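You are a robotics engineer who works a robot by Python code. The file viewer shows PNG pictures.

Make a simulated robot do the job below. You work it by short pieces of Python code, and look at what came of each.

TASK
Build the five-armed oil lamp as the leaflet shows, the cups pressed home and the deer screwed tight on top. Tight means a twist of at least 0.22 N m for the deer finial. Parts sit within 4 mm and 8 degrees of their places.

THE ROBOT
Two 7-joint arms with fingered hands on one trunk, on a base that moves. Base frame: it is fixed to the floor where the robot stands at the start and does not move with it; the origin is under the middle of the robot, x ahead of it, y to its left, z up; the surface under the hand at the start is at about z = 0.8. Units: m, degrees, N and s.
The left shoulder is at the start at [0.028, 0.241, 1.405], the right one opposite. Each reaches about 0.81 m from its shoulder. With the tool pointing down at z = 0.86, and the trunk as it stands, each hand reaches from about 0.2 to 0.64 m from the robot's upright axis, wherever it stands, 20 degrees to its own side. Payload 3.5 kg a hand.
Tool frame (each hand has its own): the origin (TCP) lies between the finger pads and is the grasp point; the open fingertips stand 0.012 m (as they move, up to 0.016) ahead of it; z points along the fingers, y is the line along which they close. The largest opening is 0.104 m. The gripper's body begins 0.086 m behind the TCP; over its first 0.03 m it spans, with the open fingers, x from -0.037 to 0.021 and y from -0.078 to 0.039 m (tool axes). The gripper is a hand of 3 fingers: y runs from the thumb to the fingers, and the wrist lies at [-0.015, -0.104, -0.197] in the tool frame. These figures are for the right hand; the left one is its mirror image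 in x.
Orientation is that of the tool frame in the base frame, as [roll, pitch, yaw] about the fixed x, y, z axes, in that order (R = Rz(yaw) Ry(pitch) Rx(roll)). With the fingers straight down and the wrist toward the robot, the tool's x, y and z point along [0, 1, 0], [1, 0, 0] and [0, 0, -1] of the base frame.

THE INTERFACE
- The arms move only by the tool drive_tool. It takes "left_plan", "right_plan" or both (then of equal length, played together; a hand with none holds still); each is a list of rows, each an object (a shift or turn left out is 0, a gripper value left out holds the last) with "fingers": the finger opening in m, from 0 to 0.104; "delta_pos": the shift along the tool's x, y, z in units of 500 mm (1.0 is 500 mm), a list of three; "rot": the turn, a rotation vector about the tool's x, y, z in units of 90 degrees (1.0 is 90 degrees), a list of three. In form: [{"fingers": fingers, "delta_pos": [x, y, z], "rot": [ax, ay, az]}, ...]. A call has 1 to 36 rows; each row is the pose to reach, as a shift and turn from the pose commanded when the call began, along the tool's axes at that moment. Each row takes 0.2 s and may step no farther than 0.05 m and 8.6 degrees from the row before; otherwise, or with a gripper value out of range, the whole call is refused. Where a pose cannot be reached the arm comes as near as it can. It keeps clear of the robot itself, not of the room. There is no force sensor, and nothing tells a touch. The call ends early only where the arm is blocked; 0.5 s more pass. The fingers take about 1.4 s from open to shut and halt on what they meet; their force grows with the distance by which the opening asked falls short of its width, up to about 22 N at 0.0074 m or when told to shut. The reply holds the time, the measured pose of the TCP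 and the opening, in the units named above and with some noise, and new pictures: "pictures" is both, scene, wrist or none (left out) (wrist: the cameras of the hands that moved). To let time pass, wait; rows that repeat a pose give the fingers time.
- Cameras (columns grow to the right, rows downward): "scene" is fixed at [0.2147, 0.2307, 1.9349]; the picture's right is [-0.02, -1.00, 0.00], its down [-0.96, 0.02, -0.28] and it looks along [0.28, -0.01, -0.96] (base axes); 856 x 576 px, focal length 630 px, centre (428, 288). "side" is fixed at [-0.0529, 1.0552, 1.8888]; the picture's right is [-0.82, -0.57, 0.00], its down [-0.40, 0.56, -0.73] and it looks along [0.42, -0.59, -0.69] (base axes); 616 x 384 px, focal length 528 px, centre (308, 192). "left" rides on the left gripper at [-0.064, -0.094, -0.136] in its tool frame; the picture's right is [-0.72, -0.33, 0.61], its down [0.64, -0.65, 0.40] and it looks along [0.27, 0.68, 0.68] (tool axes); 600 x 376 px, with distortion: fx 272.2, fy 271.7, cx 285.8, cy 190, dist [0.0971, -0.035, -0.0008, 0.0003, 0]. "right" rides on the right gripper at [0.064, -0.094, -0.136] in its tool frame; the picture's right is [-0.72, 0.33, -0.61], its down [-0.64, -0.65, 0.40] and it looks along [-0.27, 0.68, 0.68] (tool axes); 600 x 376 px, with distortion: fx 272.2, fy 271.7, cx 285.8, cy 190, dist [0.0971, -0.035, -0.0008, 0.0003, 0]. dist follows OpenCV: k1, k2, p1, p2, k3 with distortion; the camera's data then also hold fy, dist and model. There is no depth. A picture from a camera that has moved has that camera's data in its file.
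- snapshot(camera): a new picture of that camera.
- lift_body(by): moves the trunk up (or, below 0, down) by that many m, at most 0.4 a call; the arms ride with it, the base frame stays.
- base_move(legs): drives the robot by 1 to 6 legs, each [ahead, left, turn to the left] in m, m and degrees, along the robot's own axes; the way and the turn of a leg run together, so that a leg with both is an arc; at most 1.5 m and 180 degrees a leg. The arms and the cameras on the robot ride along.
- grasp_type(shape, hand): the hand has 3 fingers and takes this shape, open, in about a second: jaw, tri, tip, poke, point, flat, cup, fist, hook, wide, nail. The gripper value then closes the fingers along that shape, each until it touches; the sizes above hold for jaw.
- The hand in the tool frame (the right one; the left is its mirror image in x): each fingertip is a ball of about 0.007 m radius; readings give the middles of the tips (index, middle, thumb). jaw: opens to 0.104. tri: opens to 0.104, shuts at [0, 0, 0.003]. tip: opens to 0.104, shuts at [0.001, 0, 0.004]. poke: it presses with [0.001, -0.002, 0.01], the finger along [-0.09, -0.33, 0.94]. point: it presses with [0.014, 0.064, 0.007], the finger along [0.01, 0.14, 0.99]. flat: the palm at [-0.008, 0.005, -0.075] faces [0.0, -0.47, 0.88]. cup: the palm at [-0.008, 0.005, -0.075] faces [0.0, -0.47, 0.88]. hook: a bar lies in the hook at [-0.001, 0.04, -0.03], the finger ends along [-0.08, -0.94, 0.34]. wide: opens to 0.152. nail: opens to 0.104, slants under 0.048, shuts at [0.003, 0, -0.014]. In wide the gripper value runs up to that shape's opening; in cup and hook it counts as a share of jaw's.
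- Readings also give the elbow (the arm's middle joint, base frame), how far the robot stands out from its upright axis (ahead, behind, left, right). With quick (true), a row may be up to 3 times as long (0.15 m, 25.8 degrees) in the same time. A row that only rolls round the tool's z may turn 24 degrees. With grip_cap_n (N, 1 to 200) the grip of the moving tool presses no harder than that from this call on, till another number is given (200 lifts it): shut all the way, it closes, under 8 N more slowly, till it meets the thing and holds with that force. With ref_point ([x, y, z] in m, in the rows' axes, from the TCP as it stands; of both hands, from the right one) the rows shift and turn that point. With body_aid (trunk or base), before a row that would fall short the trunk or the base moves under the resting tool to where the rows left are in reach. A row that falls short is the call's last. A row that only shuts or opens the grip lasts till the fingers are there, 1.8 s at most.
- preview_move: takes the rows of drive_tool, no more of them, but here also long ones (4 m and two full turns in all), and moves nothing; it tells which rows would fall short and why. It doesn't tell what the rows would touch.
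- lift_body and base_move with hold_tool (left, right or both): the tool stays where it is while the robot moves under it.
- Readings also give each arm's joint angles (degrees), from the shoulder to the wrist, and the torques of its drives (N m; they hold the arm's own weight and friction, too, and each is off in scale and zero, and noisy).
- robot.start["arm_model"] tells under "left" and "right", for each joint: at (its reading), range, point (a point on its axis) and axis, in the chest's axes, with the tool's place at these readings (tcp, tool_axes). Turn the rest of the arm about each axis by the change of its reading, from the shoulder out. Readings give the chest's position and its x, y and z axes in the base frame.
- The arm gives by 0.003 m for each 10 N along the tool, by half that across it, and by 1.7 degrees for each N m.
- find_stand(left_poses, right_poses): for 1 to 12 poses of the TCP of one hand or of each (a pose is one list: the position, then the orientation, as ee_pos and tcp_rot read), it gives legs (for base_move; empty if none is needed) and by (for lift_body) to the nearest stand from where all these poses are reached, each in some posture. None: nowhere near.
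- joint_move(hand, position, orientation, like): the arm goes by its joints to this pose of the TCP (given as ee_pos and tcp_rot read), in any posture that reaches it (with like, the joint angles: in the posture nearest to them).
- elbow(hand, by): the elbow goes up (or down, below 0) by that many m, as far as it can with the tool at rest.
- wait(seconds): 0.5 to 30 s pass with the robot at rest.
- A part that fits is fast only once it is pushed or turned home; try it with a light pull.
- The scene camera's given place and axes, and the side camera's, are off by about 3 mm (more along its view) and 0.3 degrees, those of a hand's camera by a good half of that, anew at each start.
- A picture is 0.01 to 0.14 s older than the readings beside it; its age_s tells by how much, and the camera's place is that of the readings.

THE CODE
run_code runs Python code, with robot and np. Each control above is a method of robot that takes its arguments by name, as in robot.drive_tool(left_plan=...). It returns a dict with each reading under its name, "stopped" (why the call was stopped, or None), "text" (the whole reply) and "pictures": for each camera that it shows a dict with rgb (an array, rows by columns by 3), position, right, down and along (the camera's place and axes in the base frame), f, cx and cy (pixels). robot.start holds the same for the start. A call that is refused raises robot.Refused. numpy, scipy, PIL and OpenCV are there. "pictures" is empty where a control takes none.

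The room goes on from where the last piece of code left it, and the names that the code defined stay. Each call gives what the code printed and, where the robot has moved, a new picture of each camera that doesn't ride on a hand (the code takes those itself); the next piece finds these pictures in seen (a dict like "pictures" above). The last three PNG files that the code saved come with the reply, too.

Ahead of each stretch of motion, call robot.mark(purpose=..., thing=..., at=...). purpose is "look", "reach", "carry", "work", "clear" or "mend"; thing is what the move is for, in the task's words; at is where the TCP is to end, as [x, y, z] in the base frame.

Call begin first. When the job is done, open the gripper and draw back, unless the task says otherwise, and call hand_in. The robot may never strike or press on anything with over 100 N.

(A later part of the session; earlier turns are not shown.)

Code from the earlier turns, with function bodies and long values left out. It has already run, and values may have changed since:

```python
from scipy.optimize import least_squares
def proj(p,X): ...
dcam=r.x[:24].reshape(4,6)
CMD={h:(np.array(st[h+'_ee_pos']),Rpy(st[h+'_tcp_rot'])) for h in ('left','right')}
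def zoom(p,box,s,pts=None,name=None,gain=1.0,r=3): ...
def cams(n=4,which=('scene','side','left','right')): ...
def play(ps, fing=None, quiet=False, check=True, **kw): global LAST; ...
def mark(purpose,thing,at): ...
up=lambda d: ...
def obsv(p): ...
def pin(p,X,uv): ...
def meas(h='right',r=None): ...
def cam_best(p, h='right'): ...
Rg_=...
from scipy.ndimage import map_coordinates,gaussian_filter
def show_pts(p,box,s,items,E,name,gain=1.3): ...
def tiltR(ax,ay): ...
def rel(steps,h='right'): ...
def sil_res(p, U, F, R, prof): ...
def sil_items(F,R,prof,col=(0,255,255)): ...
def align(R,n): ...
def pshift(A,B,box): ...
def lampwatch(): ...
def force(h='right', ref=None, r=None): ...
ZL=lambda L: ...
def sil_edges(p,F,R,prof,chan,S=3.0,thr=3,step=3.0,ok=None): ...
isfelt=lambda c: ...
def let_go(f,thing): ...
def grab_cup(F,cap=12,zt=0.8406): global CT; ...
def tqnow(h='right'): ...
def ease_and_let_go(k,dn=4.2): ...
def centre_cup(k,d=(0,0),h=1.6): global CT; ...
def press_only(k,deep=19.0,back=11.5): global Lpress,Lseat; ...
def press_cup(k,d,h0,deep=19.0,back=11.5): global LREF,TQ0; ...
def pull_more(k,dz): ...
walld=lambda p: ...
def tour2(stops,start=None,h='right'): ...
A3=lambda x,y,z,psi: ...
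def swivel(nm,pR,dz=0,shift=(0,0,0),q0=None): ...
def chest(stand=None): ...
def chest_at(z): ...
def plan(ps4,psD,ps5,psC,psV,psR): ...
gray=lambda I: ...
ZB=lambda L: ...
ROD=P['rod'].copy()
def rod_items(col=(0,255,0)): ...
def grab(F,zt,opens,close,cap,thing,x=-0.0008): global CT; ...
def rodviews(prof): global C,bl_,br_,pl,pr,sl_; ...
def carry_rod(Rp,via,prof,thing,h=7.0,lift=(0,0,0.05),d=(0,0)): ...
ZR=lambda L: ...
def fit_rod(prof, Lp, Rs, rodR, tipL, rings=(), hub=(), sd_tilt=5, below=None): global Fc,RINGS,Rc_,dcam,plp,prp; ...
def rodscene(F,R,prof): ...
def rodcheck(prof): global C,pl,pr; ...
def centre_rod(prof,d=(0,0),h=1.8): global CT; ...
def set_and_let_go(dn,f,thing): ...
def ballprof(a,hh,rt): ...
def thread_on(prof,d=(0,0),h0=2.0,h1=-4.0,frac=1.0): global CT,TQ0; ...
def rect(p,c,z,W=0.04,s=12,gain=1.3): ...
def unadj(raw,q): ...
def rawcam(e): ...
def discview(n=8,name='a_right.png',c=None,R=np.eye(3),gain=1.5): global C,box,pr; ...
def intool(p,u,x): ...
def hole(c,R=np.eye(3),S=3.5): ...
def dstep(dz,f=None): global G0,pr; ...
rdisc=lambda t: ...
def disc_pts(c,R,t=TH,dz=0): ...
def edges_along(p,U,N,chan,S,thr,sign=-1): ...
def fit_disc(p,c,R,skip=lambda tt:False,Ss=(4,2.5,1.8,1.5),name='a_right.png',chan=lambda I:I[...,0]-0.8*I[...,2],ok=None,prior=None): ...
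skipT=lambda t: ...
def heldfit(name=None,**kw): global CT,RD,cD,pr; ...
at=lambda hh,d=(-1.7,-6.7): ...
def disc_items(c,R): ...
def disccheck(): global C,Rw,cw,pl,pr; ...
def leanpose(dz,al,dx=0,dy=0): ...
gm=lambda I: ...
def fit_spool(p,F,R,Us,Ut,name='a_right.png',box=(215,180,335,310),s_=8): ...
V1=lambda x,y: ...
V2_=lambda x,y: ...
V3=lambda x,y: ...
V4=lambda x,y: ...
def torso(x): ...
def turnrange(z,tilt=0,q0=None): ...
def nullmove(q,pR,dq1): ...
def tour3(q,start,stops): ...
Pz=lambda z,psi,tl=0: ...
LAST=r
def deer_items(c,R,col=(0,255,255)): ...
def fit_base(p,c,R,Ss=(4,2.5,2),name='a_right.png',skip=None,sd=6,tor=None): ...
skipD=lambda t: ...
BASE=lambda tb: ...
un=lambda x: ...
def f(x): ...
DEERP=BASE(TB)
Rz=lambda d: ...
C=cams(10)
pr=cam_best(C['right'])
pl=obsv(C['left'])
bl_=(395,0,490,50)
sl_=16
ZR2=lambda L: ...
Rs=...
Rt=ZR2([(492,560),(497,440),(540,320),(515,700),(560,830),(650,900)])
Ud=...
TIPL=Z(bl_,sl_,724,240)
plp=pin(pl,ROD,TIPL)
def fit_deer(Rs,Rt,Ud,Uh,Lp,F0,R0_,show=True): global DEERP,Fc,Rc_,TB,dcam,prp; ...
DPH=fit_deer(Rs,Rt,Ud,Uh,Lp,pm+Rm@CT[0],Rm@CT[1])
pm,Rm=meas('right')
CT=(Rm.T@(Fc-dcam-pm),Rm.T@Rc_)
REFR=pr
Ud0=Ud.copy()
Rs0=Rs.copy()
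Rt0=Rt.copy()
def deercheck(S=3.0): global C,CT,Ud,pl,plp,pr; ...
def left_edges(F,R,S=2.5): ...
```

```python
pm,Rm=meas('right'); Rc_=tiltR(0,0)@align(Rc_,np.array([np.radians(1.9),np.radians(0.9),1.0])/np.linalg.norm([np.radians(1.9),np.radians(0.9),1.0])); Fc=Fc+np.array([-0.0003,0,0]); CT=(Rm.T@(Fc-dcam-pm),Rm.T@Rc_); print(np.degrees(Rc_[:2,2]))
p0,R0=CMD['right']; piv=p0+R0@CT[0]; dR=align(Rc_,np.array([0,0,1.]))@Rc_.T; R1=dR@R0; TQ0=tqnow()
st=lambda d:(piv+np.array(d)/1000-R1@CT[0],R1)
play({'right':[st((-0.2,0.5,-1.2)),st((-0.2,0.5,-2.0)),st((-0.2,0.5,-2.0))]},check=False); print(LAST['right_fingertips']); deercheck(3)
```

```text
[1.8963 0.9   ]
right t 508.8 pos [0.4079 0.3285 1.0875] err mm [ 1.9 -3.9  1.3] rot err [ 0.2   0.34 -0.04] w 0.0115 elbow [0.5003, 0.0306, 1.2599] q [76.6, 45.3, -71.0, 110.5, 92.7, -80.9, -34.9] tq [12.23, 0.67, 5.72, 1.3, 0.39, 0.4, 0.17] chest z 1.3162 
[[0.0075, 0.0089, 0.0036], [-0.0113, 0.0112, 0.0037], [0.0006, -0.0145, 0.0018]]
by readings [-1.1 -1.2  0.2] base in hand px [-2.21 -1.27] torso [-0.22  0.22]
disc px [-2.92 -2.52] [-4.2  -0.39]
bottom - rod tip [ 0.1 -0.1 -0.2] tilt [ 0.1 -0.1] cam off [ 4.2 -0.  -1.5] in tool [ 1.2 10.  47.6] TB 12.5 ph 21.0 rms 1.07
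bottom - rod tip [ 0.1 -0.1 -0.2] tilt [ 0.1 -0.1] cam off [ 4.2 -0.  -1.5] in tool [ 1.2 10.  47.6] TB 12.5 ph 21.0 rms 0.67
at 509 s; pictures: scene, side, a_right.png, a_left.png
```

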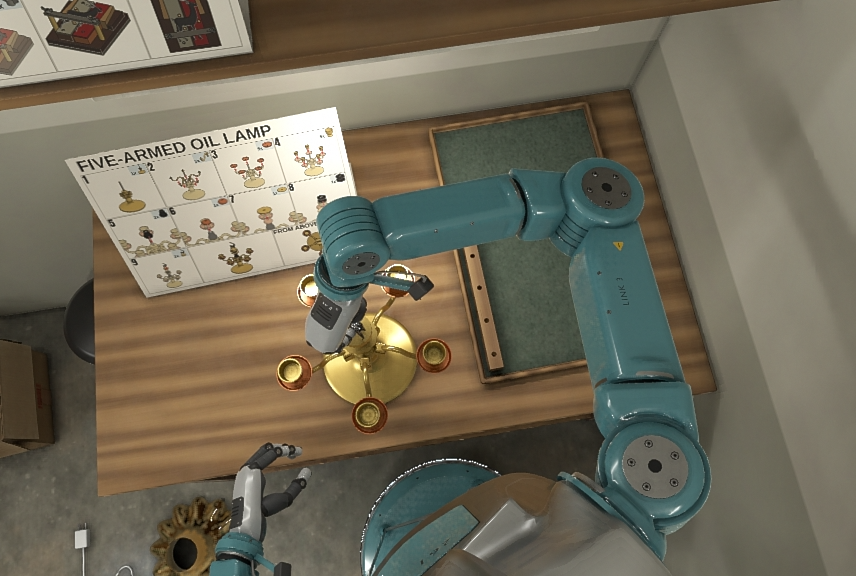

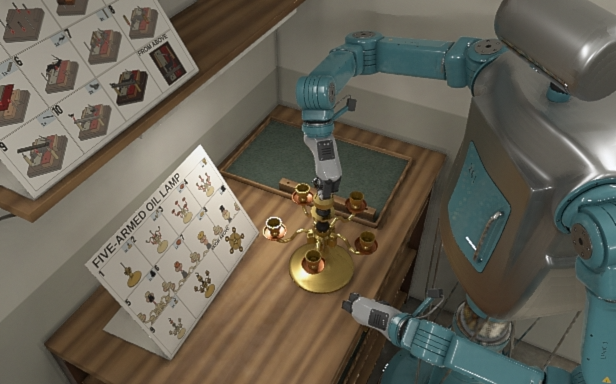

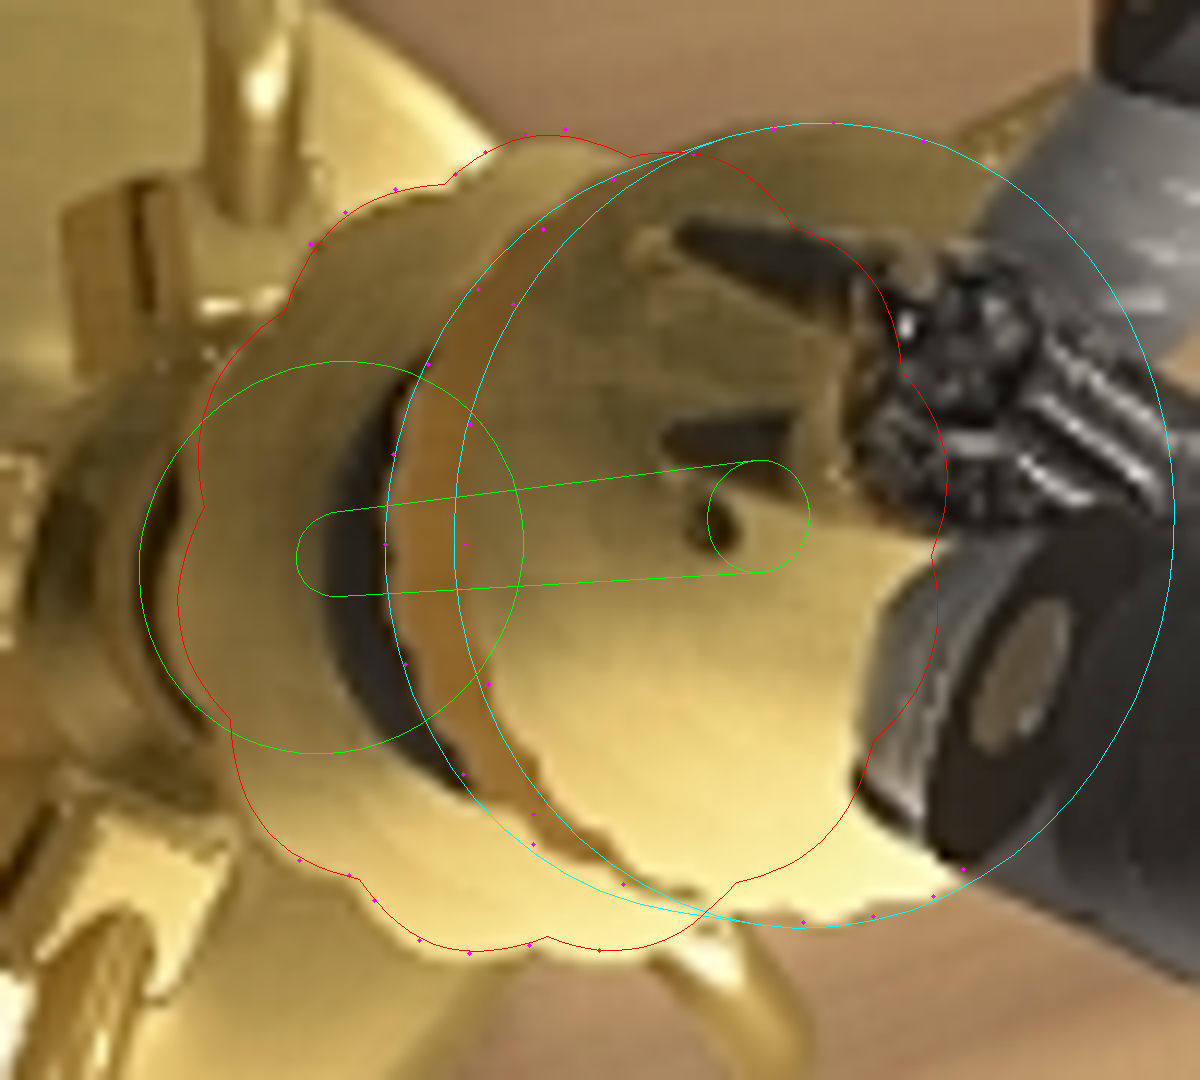

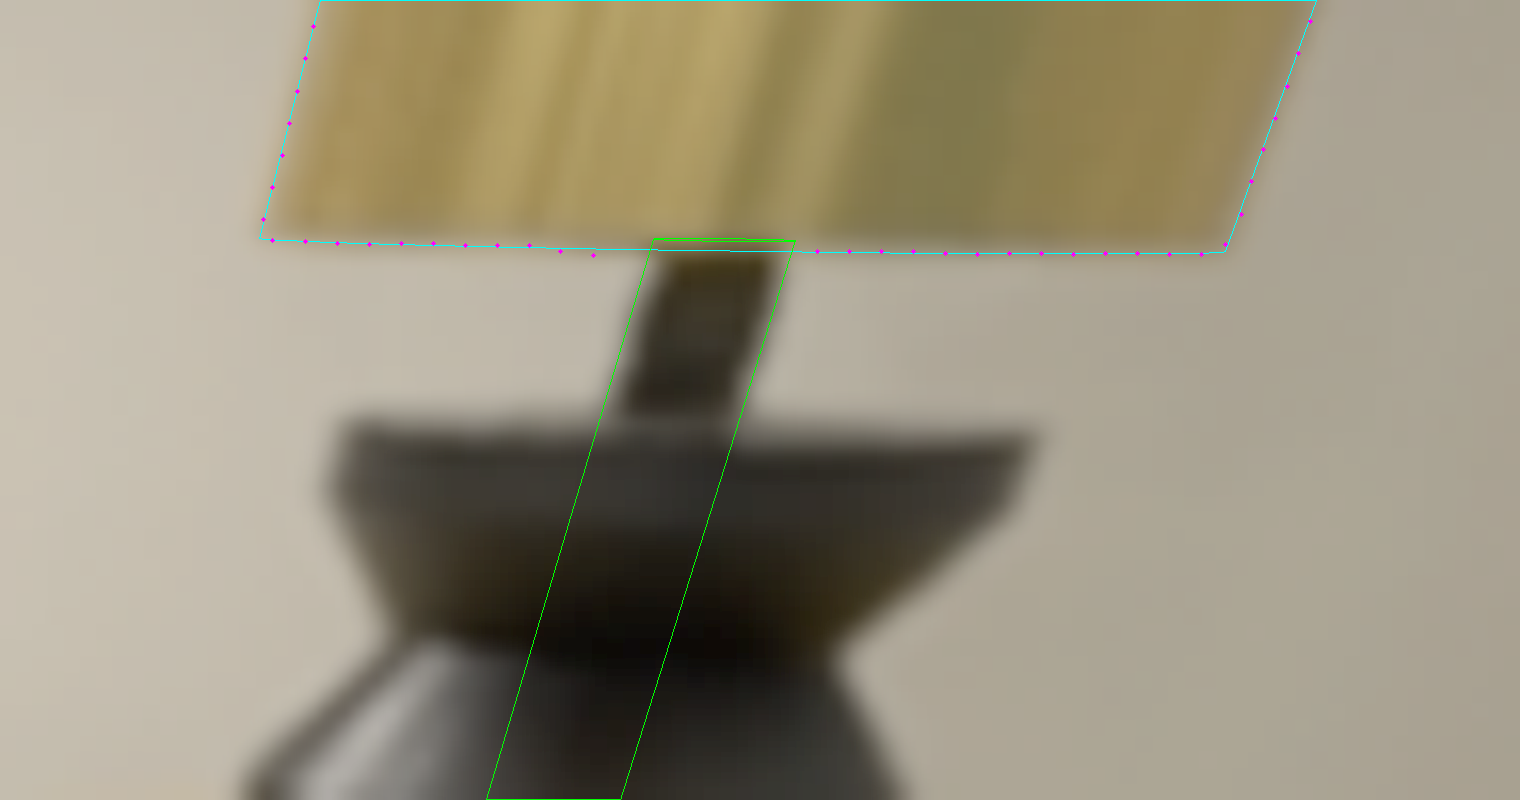

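```python
def gap():
    # height of the base's bottom under the rod's tip, from the left camera
    global C,pr,pl,plp,Fg,Rg_
    C=cams(8,('left','right')); pr=cam_best(C['right']); pl=obsv(C['left']); plp=pin(pl,ROD,TIPL); pm,Rm=meas('right'); F=np.r_[ROD[:2],Fg[2]]; R=np.eye(3)
    for S in (4,2.5,2):
        U=sil_edges(plp,F,R,DEERP,lambda I:-I[...,2],S=S,thr=2.5,step=1.5); ub=proj(plp,F)[0]
        U=np.array([u for u in U if u[1]>1.2 and not (abs(u[0]-ub[0])<(7 if F[2]>ROD[2]-0.005 else 25) and u[1]>ub[1]-3)])
        vl=np.array([0.29,0.957,0]); un=lambda x:(F+(vl*x[0]+up(x[1]))/1000,tiltR(*(vl[:2]*x[2]))@R)
        f=lambda x:np.r_[sil_res(plp,U,*un(x),DEERP)/0.2,x[2]/3]
        s=least_squares(f,np.zeros(3),loss='soft_l1',jac=lambda x:np.array([(f(x+0.05*e)-f(x-0.05*e))/0.1 for e in np.eye(3)]).T,max_nfev=8); F,R=un(s.x)
    Fg,Rg_=F,R; print('base: depth %.2f side %.2f tilt %.1f n %d'%((ROD[2]-F[2])*1000,(F-ROD)@vl*1000,np.degrees(R[:,2]@vl),len(U)))
    show_pts(plp,bl_,sl_,sil_items(F,R,DEERP)+rod_items(),U,'a_left.png',gain=1.5); zoom(pr,(150,170,350,320),6,name='a_right.png',gain=1.2)
TQ0=tqnow(); play({'right':rel([(0.5,0.1,-0.8),(0.5,0.1,-2),(0.5,0.1,-3),(0.5,0.1,-3)])},check=False); print(LAST['right_fingertips'],force(ref=TQ0)[0])
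Fg=Fc-up(0.002); gap(); print('in hand',pshift(REFR['rgb'],pr['rgb'],(229,219,246,256)).round(2))
```

```text
right t 509.7 pos [0.4094 0.3288 1.0847] err mm [ 2.9 -3.7  1.4] rot err [ 0.18  0.34 -0.05] w 0.0104 elbow [0.4965, 0.0323, 1.2579] q [76.4, 45.3, -71.2, 110.3, 92.4, -80.7, -35.0] tq [12.15, 0.47, 5.71, 1.39, 0.5, 0.34, 0.22] chest z 1.3162 
[[0.0075, 0.0089, 0.0036], [-0.0113, 0.0112, 0.0037], [0.0009, -0.0154, 0.0032]] [-0.4 -0.5  0.3]
base: depth 2.89 side -0.33 tilt 0.0 n 56
in hand [-2.52 -1.23]
at 510 s; pictures: scene, side, a_left.png, a_right.png
```

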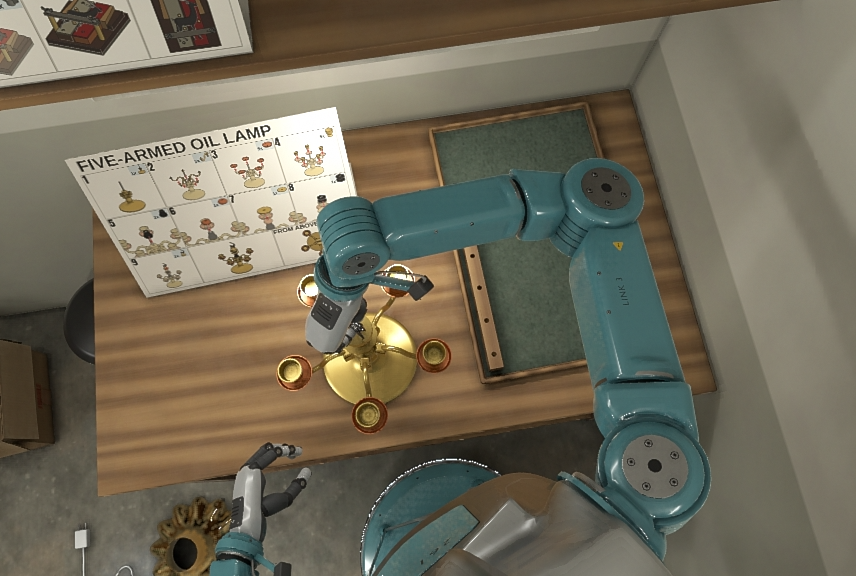

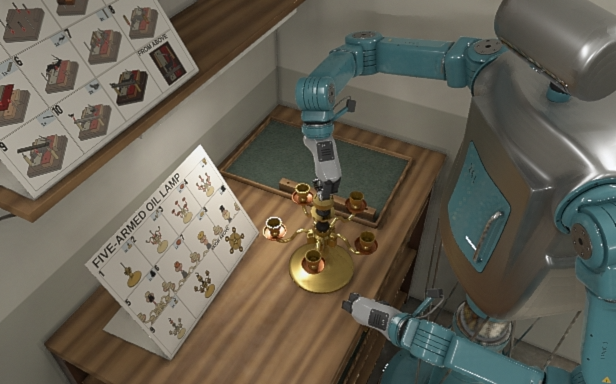

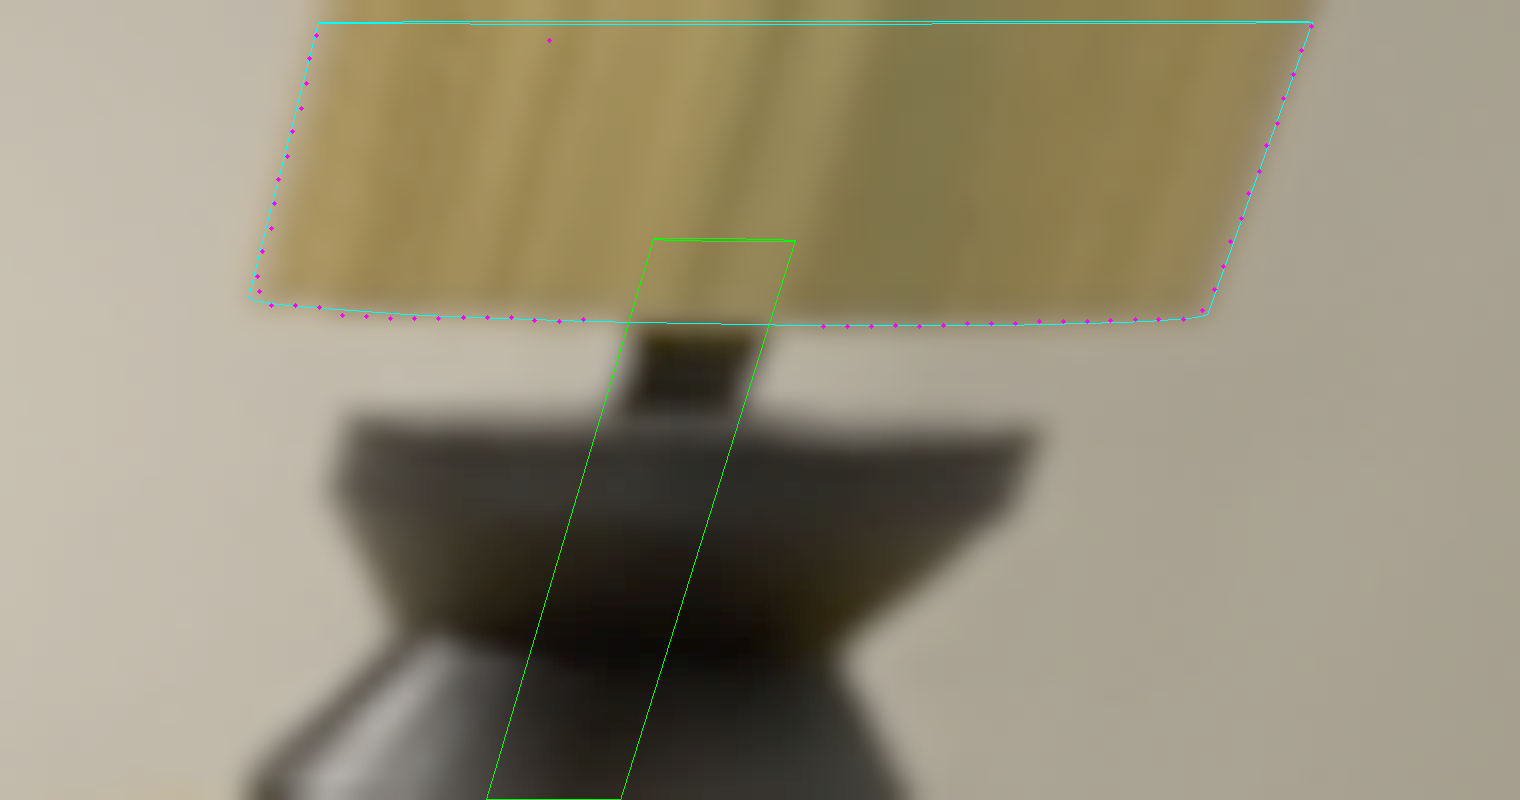

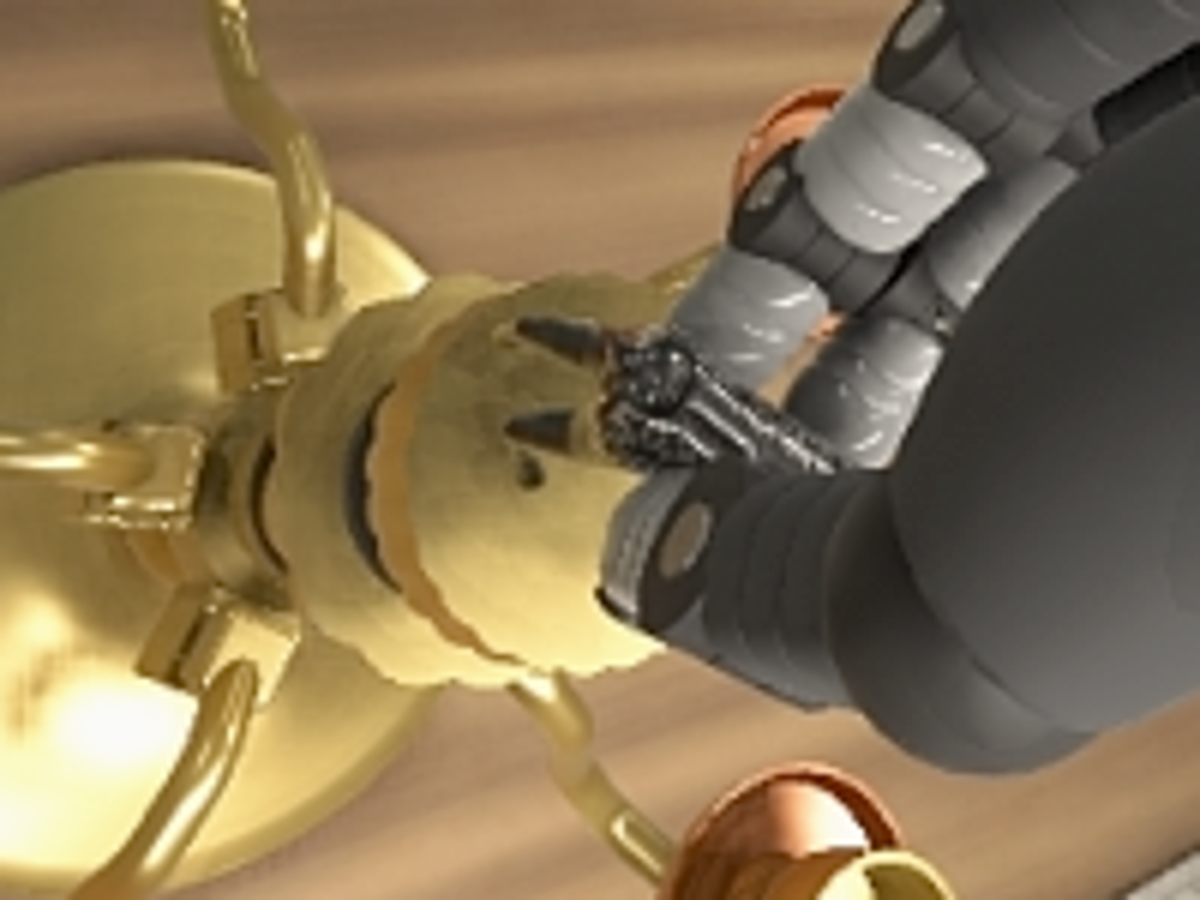

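```python
play({'right':rel([(0,0.2,-1.3),(0,0.2,-2.6),(0,0.2,-2.6)])},check=False); print(LAST['right_fingertips'],force(ref=TQ0)[0])
Fg=Fg-up(0.0012); gap(); print('in hand',pshift(REFR['rgb'],pr['rgb'],(229,219,246,256)).round(2)); lampwatch()
```

```text
right t 510.4 pos [0.4091 0.3289 1.0843] err mm [ 2.6 -3.8  3.7] rot err [ 0.24  0.26 -0.1 ] w 0.0104 elbow [0.4981, 0.0313, 1.2564] q [76.3, 45.3, -71.2, 110.4, 92.2, -80.7, -35.0] tq [10.55, -0.46, 4.43, 1.76, 0.72, 0.41, 0.23] chest z 1.3163 
[[0.0075, 0.0089, 0.0036], [-0.0113, 0.0112, 0.0037], [0.0009, -0.0154, 0.0032]] [-2.3  0.1 -3.6]
base: depth 3.11 side -0.05 tilt 0.0 n 56
in hand [-2.41 -1.01]
lamp px {'leaflet': [0.03, 0.33], 'hub': [-0.27, 0.17], 'baseR': [-0.25, 0.16], 'baseL': [-0.13, -0.0], 'cupE': [-0.15, 0.2]}
at 510 s; pictures: scene, side, a_left.png, a_right.png
```

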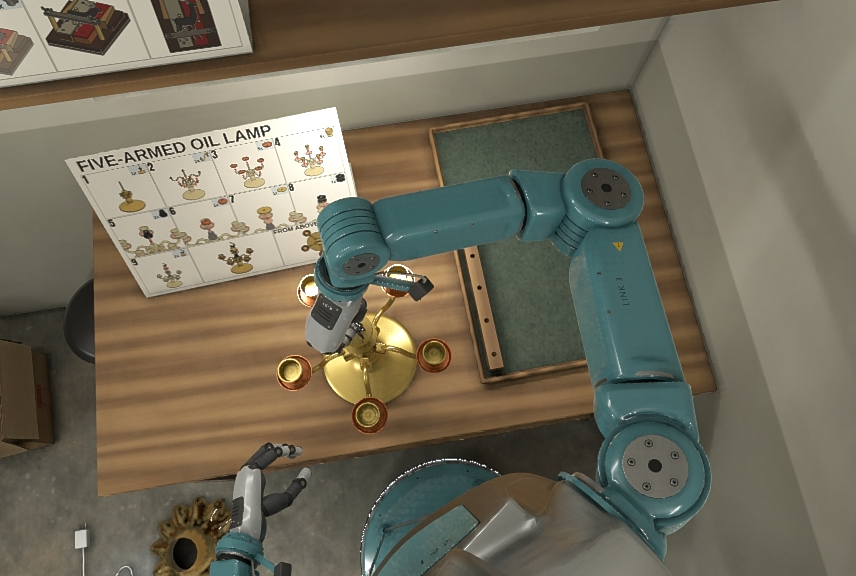

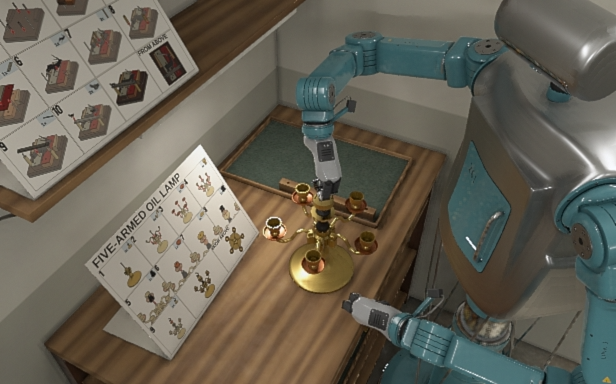

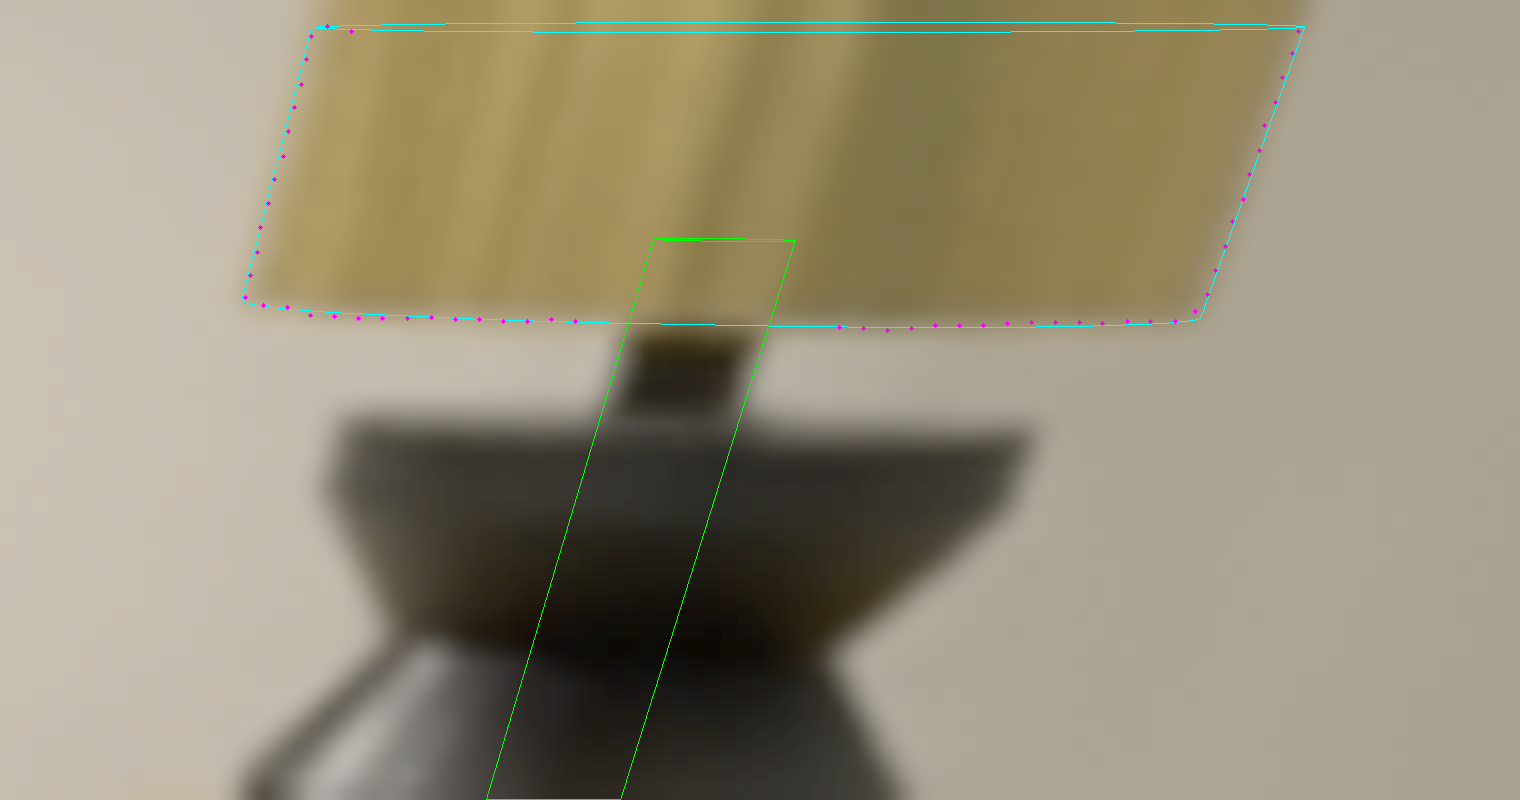

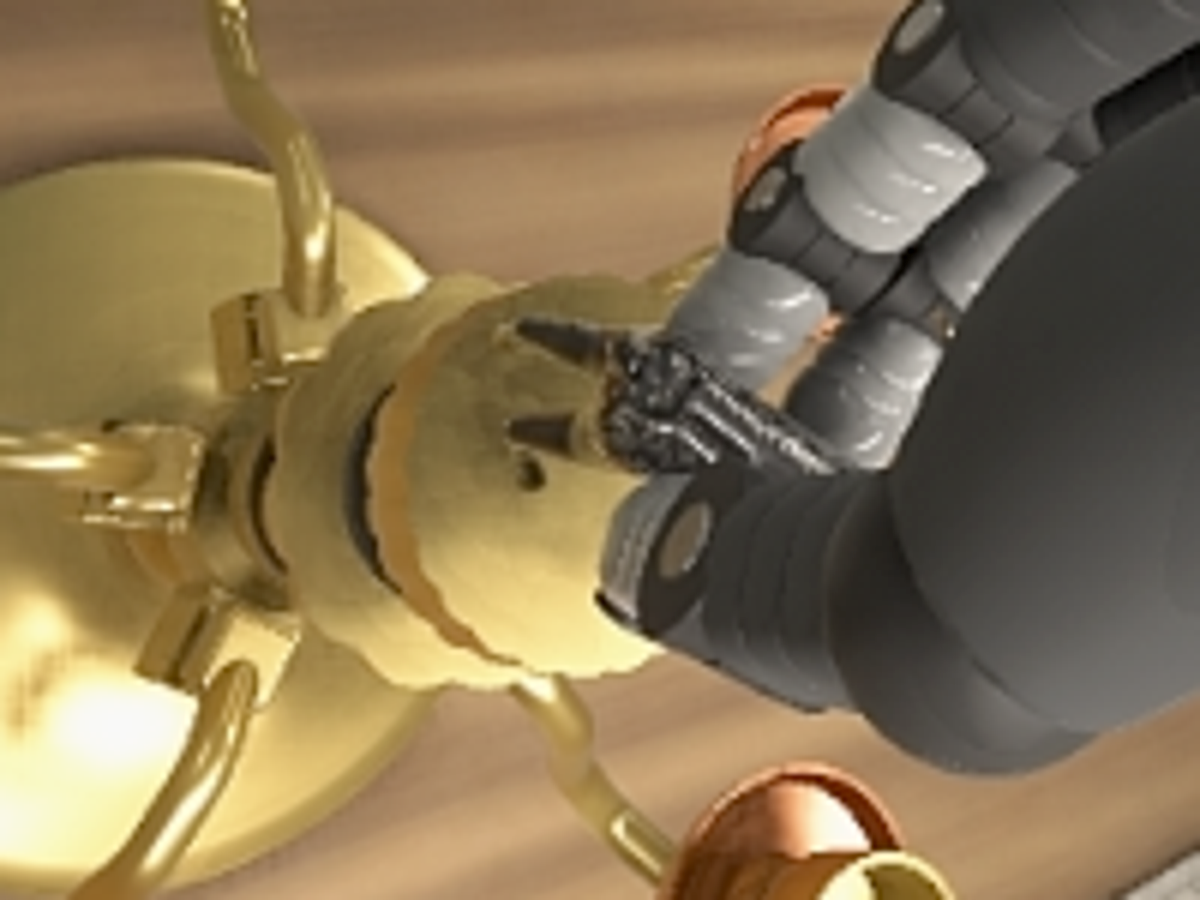

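```python
LREF=pl['rgb'].copy(); AXT=np.array([0.0008,0.010,0.048])
def turn_poses(deg,dz=0.0,dxy=(0,0),step=8.0,ax=None):
    p0,R0=CMD['right']; ax=AXT if ax is None else ax; piv=p0+R0@ax; n=int(np.ceil(abs(deg)/step)); out=[]
    for t in np.arange(1,n+1)/n:
        R=Rz(-deg*t)@R0; out.append((piv+np.array([dxy[0],dxy[1],dz])*t/1000-R@ax,R))
    return out
def axis_now():
    pm,Rm=meas('right'); return pm+Rm@AXT
A0=axis_now(); mark('work','deer finial',CMD['right'][0])
TL=[]
def turned():
    r=LAST; TL.append((r['time'],np.array(r['right_joint angles']),np.array(r['right_joint torques']),meas('right'),CMD['right']))
    print('axis by readings',((axis_now()-A0)*1000).round(1),r['right_fingertips']); gap(); lampwatch()
play({'right':turn_poses(56,-0.2)}); turned()
```

```text
right t 512.3 pos [0.4121 0.3315 1.0836] err mm [ 3.6 -2.8  3.2] rot err [-0.13  0.13 -0.  ] w 0.0104 elbow [0.4982, 0.0178, 1.2545] q [76.6, 47.7, -72.8, 120.8, 70.4, -81.4, 29.2] tq [10.3, -0.57, 4.47, 0.95, -0.01, 0.89, 0.29] chest z 1.3146 
axis by readings [ 1.1  0.6 -0.7] [[0.0072, 0.0082, 0.0024], [-0.0113, 0.0112, 0.0037], [-0.0002, -0.0163, 0.0034]]
base: depth 3.78 side 0.29 tilt -0.0 n 56
lamp px {'leaflet': [-0.08, 0.14], 'hub': [-0.12, -0.1], 'baseR': [-0.17, -0.19], 'baseL': [-0.12, -0.27], 'cupE': [-0.15, -0.03]}
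at 512 s; pictures: scene, side, a_left.png, a_right.png
```

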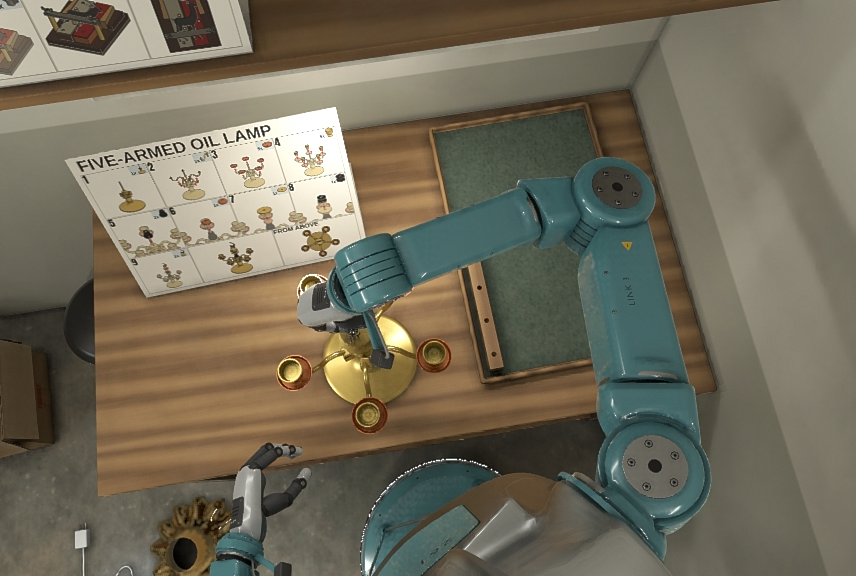

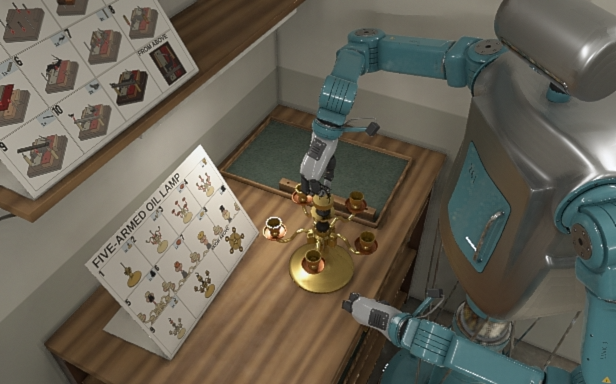

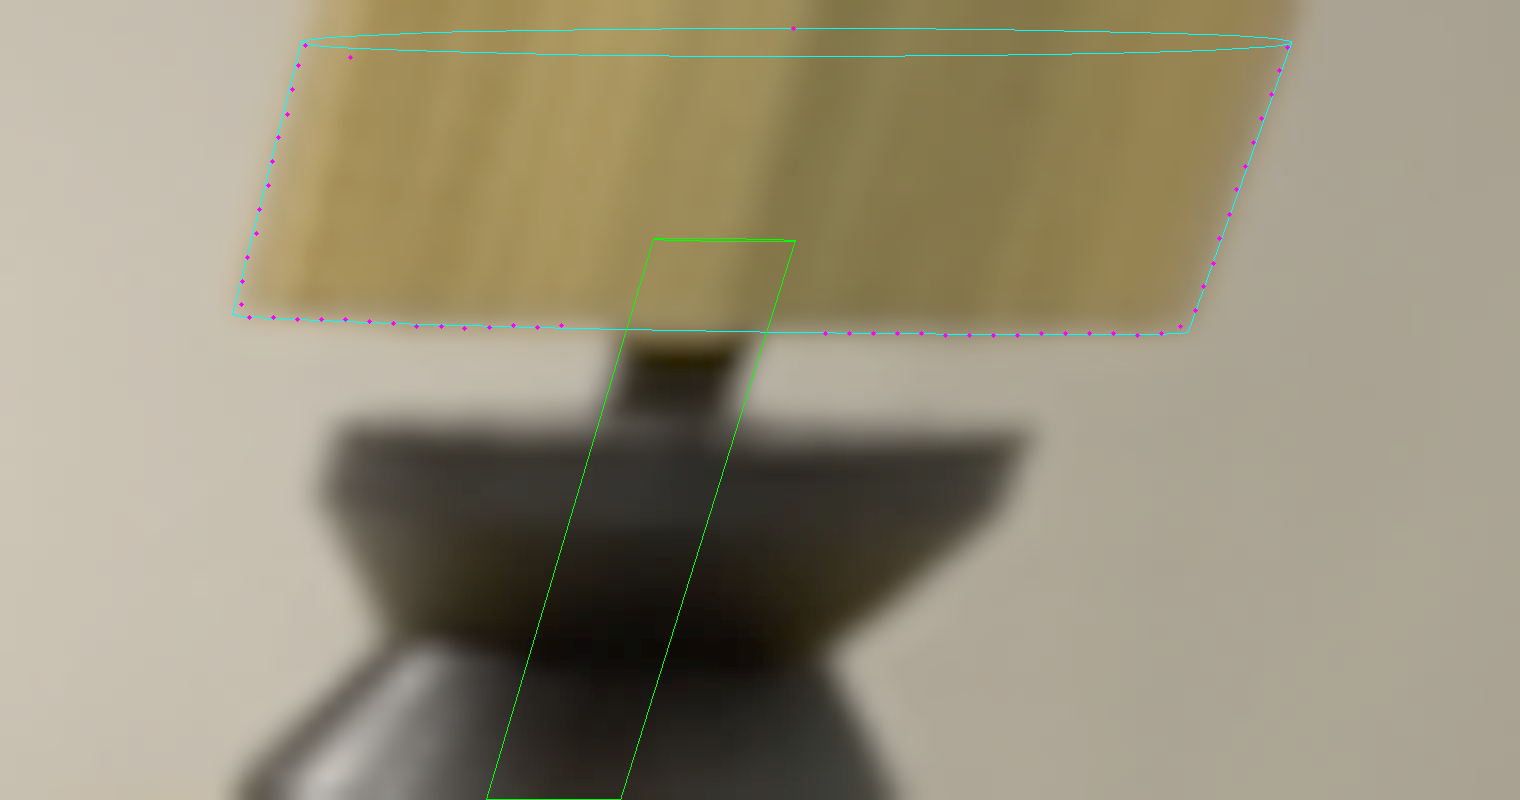

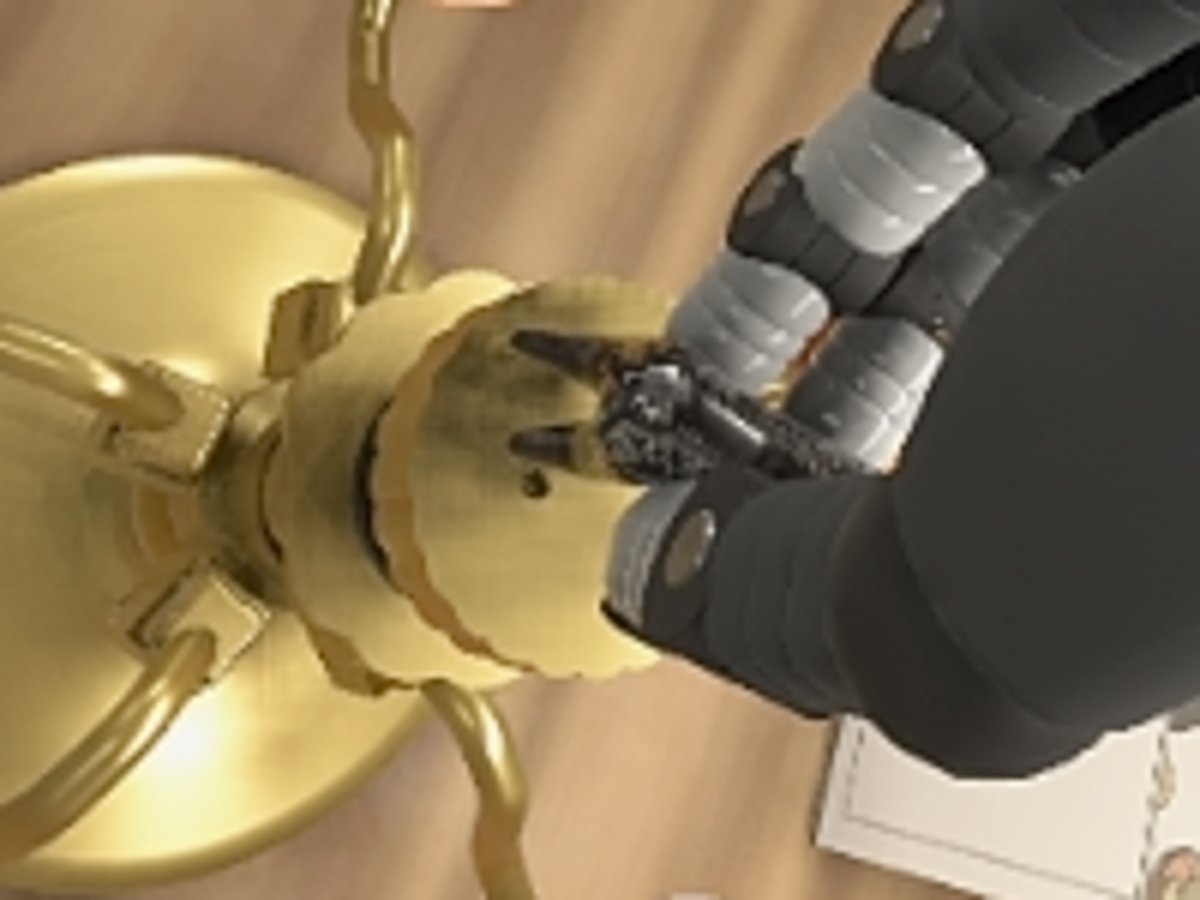

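```python
play({'right':turn_poses(74,-0.4,(-0.7,-0.5))}); turned()
```

```text
right t 514.8 pos [0.4154 0.3291 1.0835] err mm [ 4.6 -3.3  3.5] rot err [ 0.5  -0.03 -0.32] w 0.0101 elbow [0.5002, 0.0667, 1.2762] q [83.4, 39.3, -81.6, 121.4, 64.3, -105.6, 110.3] tq [9.56, -1.76, 3.85, 1.17, 0.18, 0.72, 0.21] chest z 1.3147 
axis by readings [ 1.5  0.2 -0.8] [[0.0057, 0.009, 0.0036], [-0.0113, 0.0112, 0.0037], [0.0006, -0.0151, 0.0031]]
base: depth 3.79 side 0.51 tilt 0.0 n 55
lamp px {'leaflet': [-0.22, 0.22], 'hub': [-0.21, -0.07], 'baseR': [0.04, -0.25], 'baseL': [-0.03, -0.19], 'cupE': [-0.21, 0.0]}
at 515 s; pictures: scene, side, a_left.png, a_right.png
```

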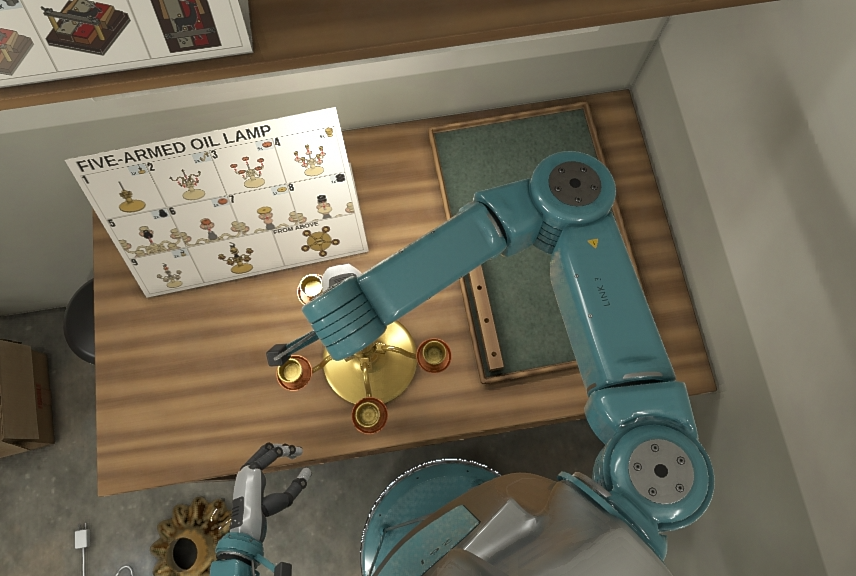

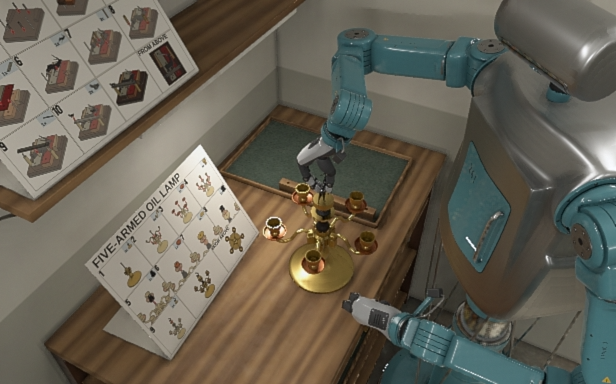

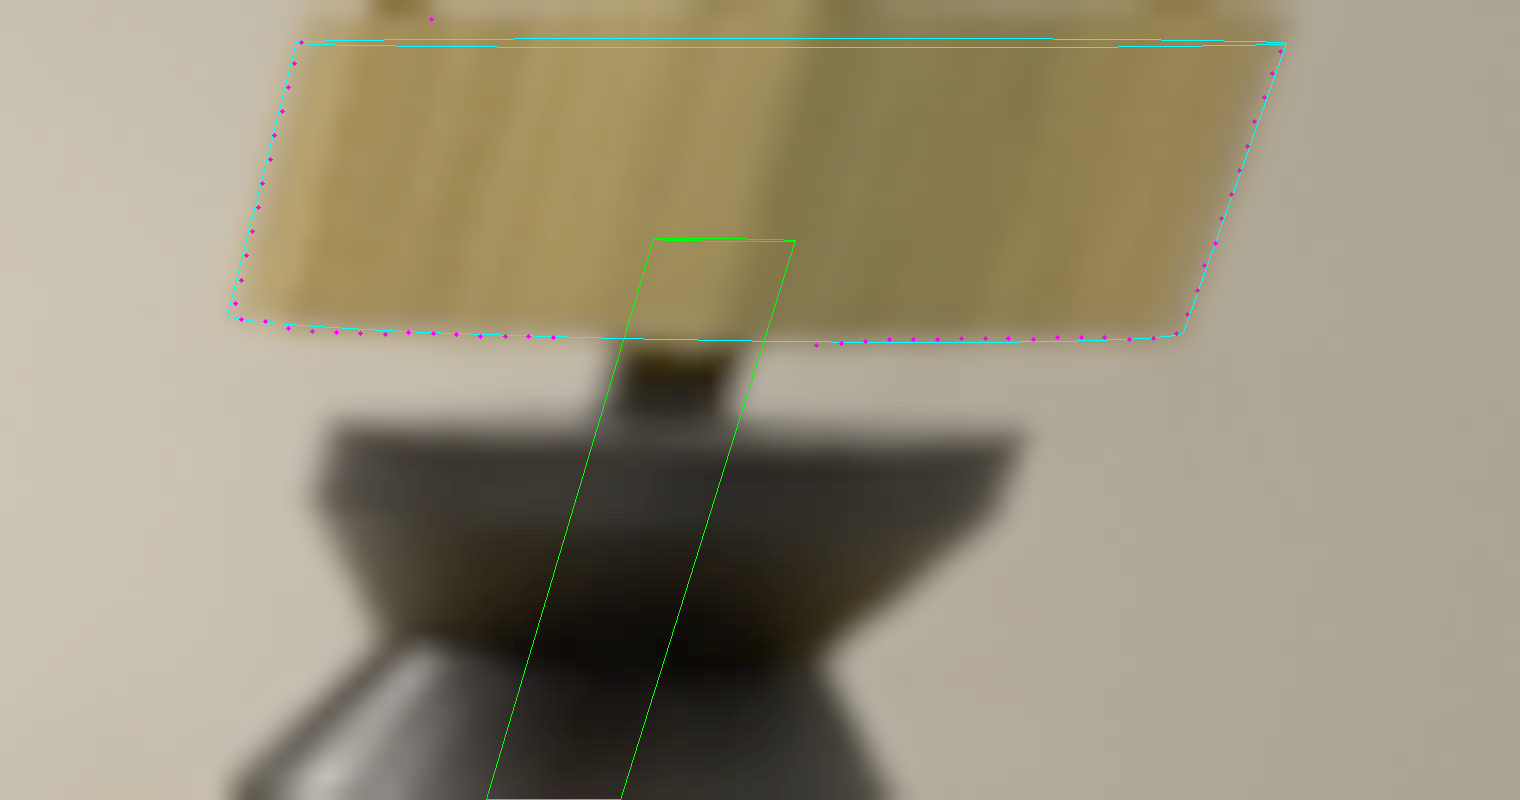

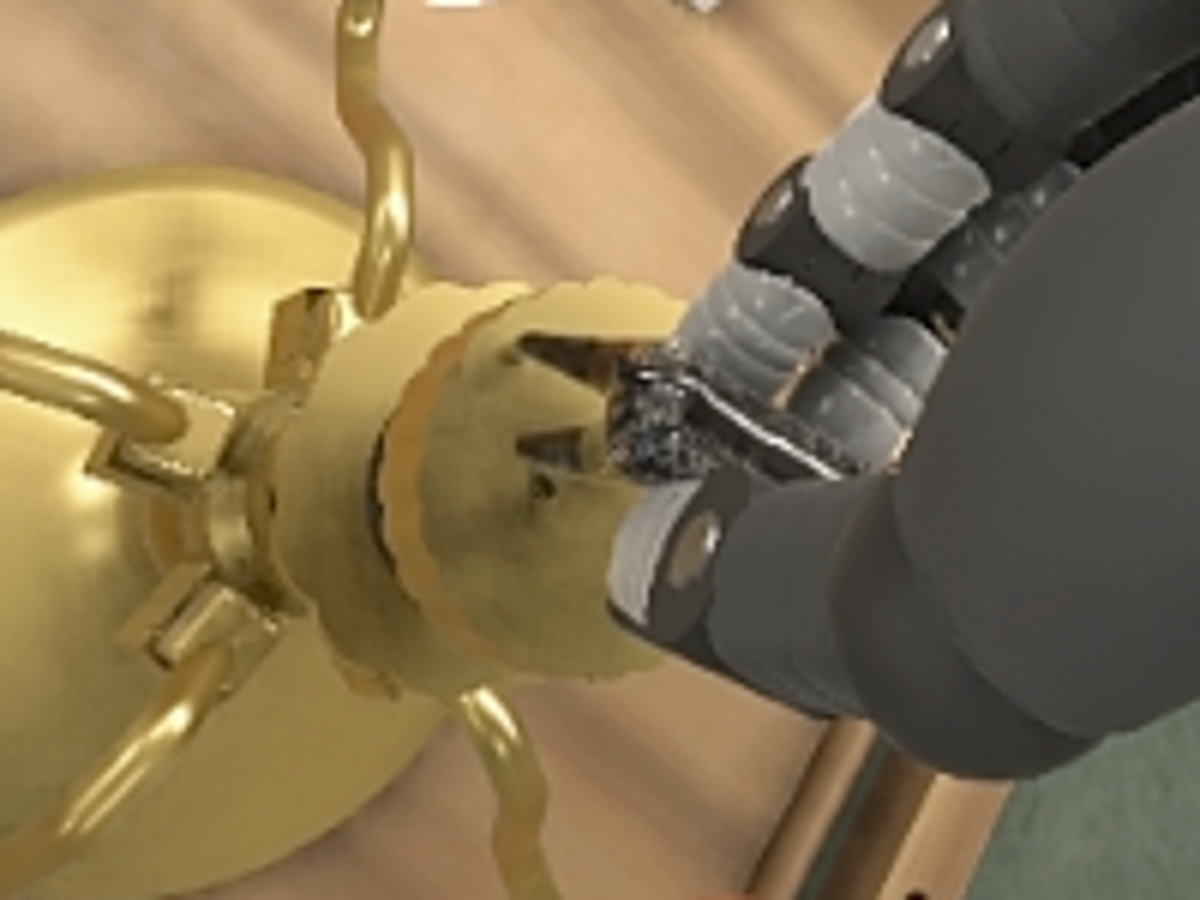

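```python
def edge_y(I,x0,x1,y0,y1,sg):
    v=gaussian_filter(I[y0:y1,x0:x1].astype(float).mean(1),0.6); yy=np.arange(0,len(v)-1,0.02); vv=map_coordinates(v,[yy],order=3,mode='nearest'); return y0+0.5+yy[(sg*np.gradient(vv)).argmax()]
def gap(show=True):
    global C,pr,pl
    C=cams(10,('left','right')); pr=cam_best(C['right']); pl=obsv(C['left']); B=pl['rgb'][...,2].astype(float); G=pl['rgb'][...,0].astype(float)-0.6*B
    bl=edge_y(B,411,415,14,32,1); brr=edge_y(B,462,467,14,32,1); sp=(edge_y(pl['rgb'][...,0],419,426,40,56,1)+edge_y(pl['rgb'][...,0],443,449,44,58,-1)*0) if False else edge_y(pl['rgb'][...,0],419,426,21,34,-1)
    tp=edge_y(B,465,473,0,14,-1); ds=edge_y(B,398,404,56,66,1)
    print('bottom edge L %.2f R %.2f  top edge %.2f spool top %.2f disc %.2f  gap mm %.2f'%(bl,brr,tp,sp,ds,(sp+0.45-(bl+brr)/2)/1.38))
    if show: zoom(pl,(390,0,490,70),14,name='a_left.png',gain=1.5); zoom(pr,(150,170,350,320),6,name='a_right.png',gain=1.2)
gap(False); TQ1=tqnow()
play({'right':rel([(-0.5,0,2),(-0.8,0,4.2),(-0.8,0,4.2)])},check=False); print(force(ref=TQ1)[0],((axis_now()-A0)*1000).round(1)); gap(); lampwatch()
```

```text
bottom edge L 20.44 R 21.18  top edge 1.44 spool top 26.54 disc 60.36  gap mm 4.48
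right t 515.7 pos [0.4148 0.3291 1.0845] err mm [ 4.8 -3.3  0.3] rot err [ 0.29 -0.02 -0.16] w 0.0096 elbow [0.4974, 0.0671, 1.2888] q [86.6, 39.5, -85.1, 121.5, 66.1, -103.6, 111.5] tq [11.82, -1.22, 6.01, 1.39, -0.02, 0.9, 0.24] chest z 1.3151 
[-1.   0.6  6.8] [0.9 0.  0.3]
bottom edge L 20.04 R 21.00  top edge 1.16 spool top 26.42 disc 60.10  gap mm 4.60
lamp px {'leaflet': [-0.17, -0.03], 'hub': [-0.05, 0.15], 'baseR': [0.19, 0.11], 'baseL': [0.02, 0.09], 'cupE': [-0.12, 0.21]}
at 516 s; pictures: scene, side, a_left.png, a_right.png
```

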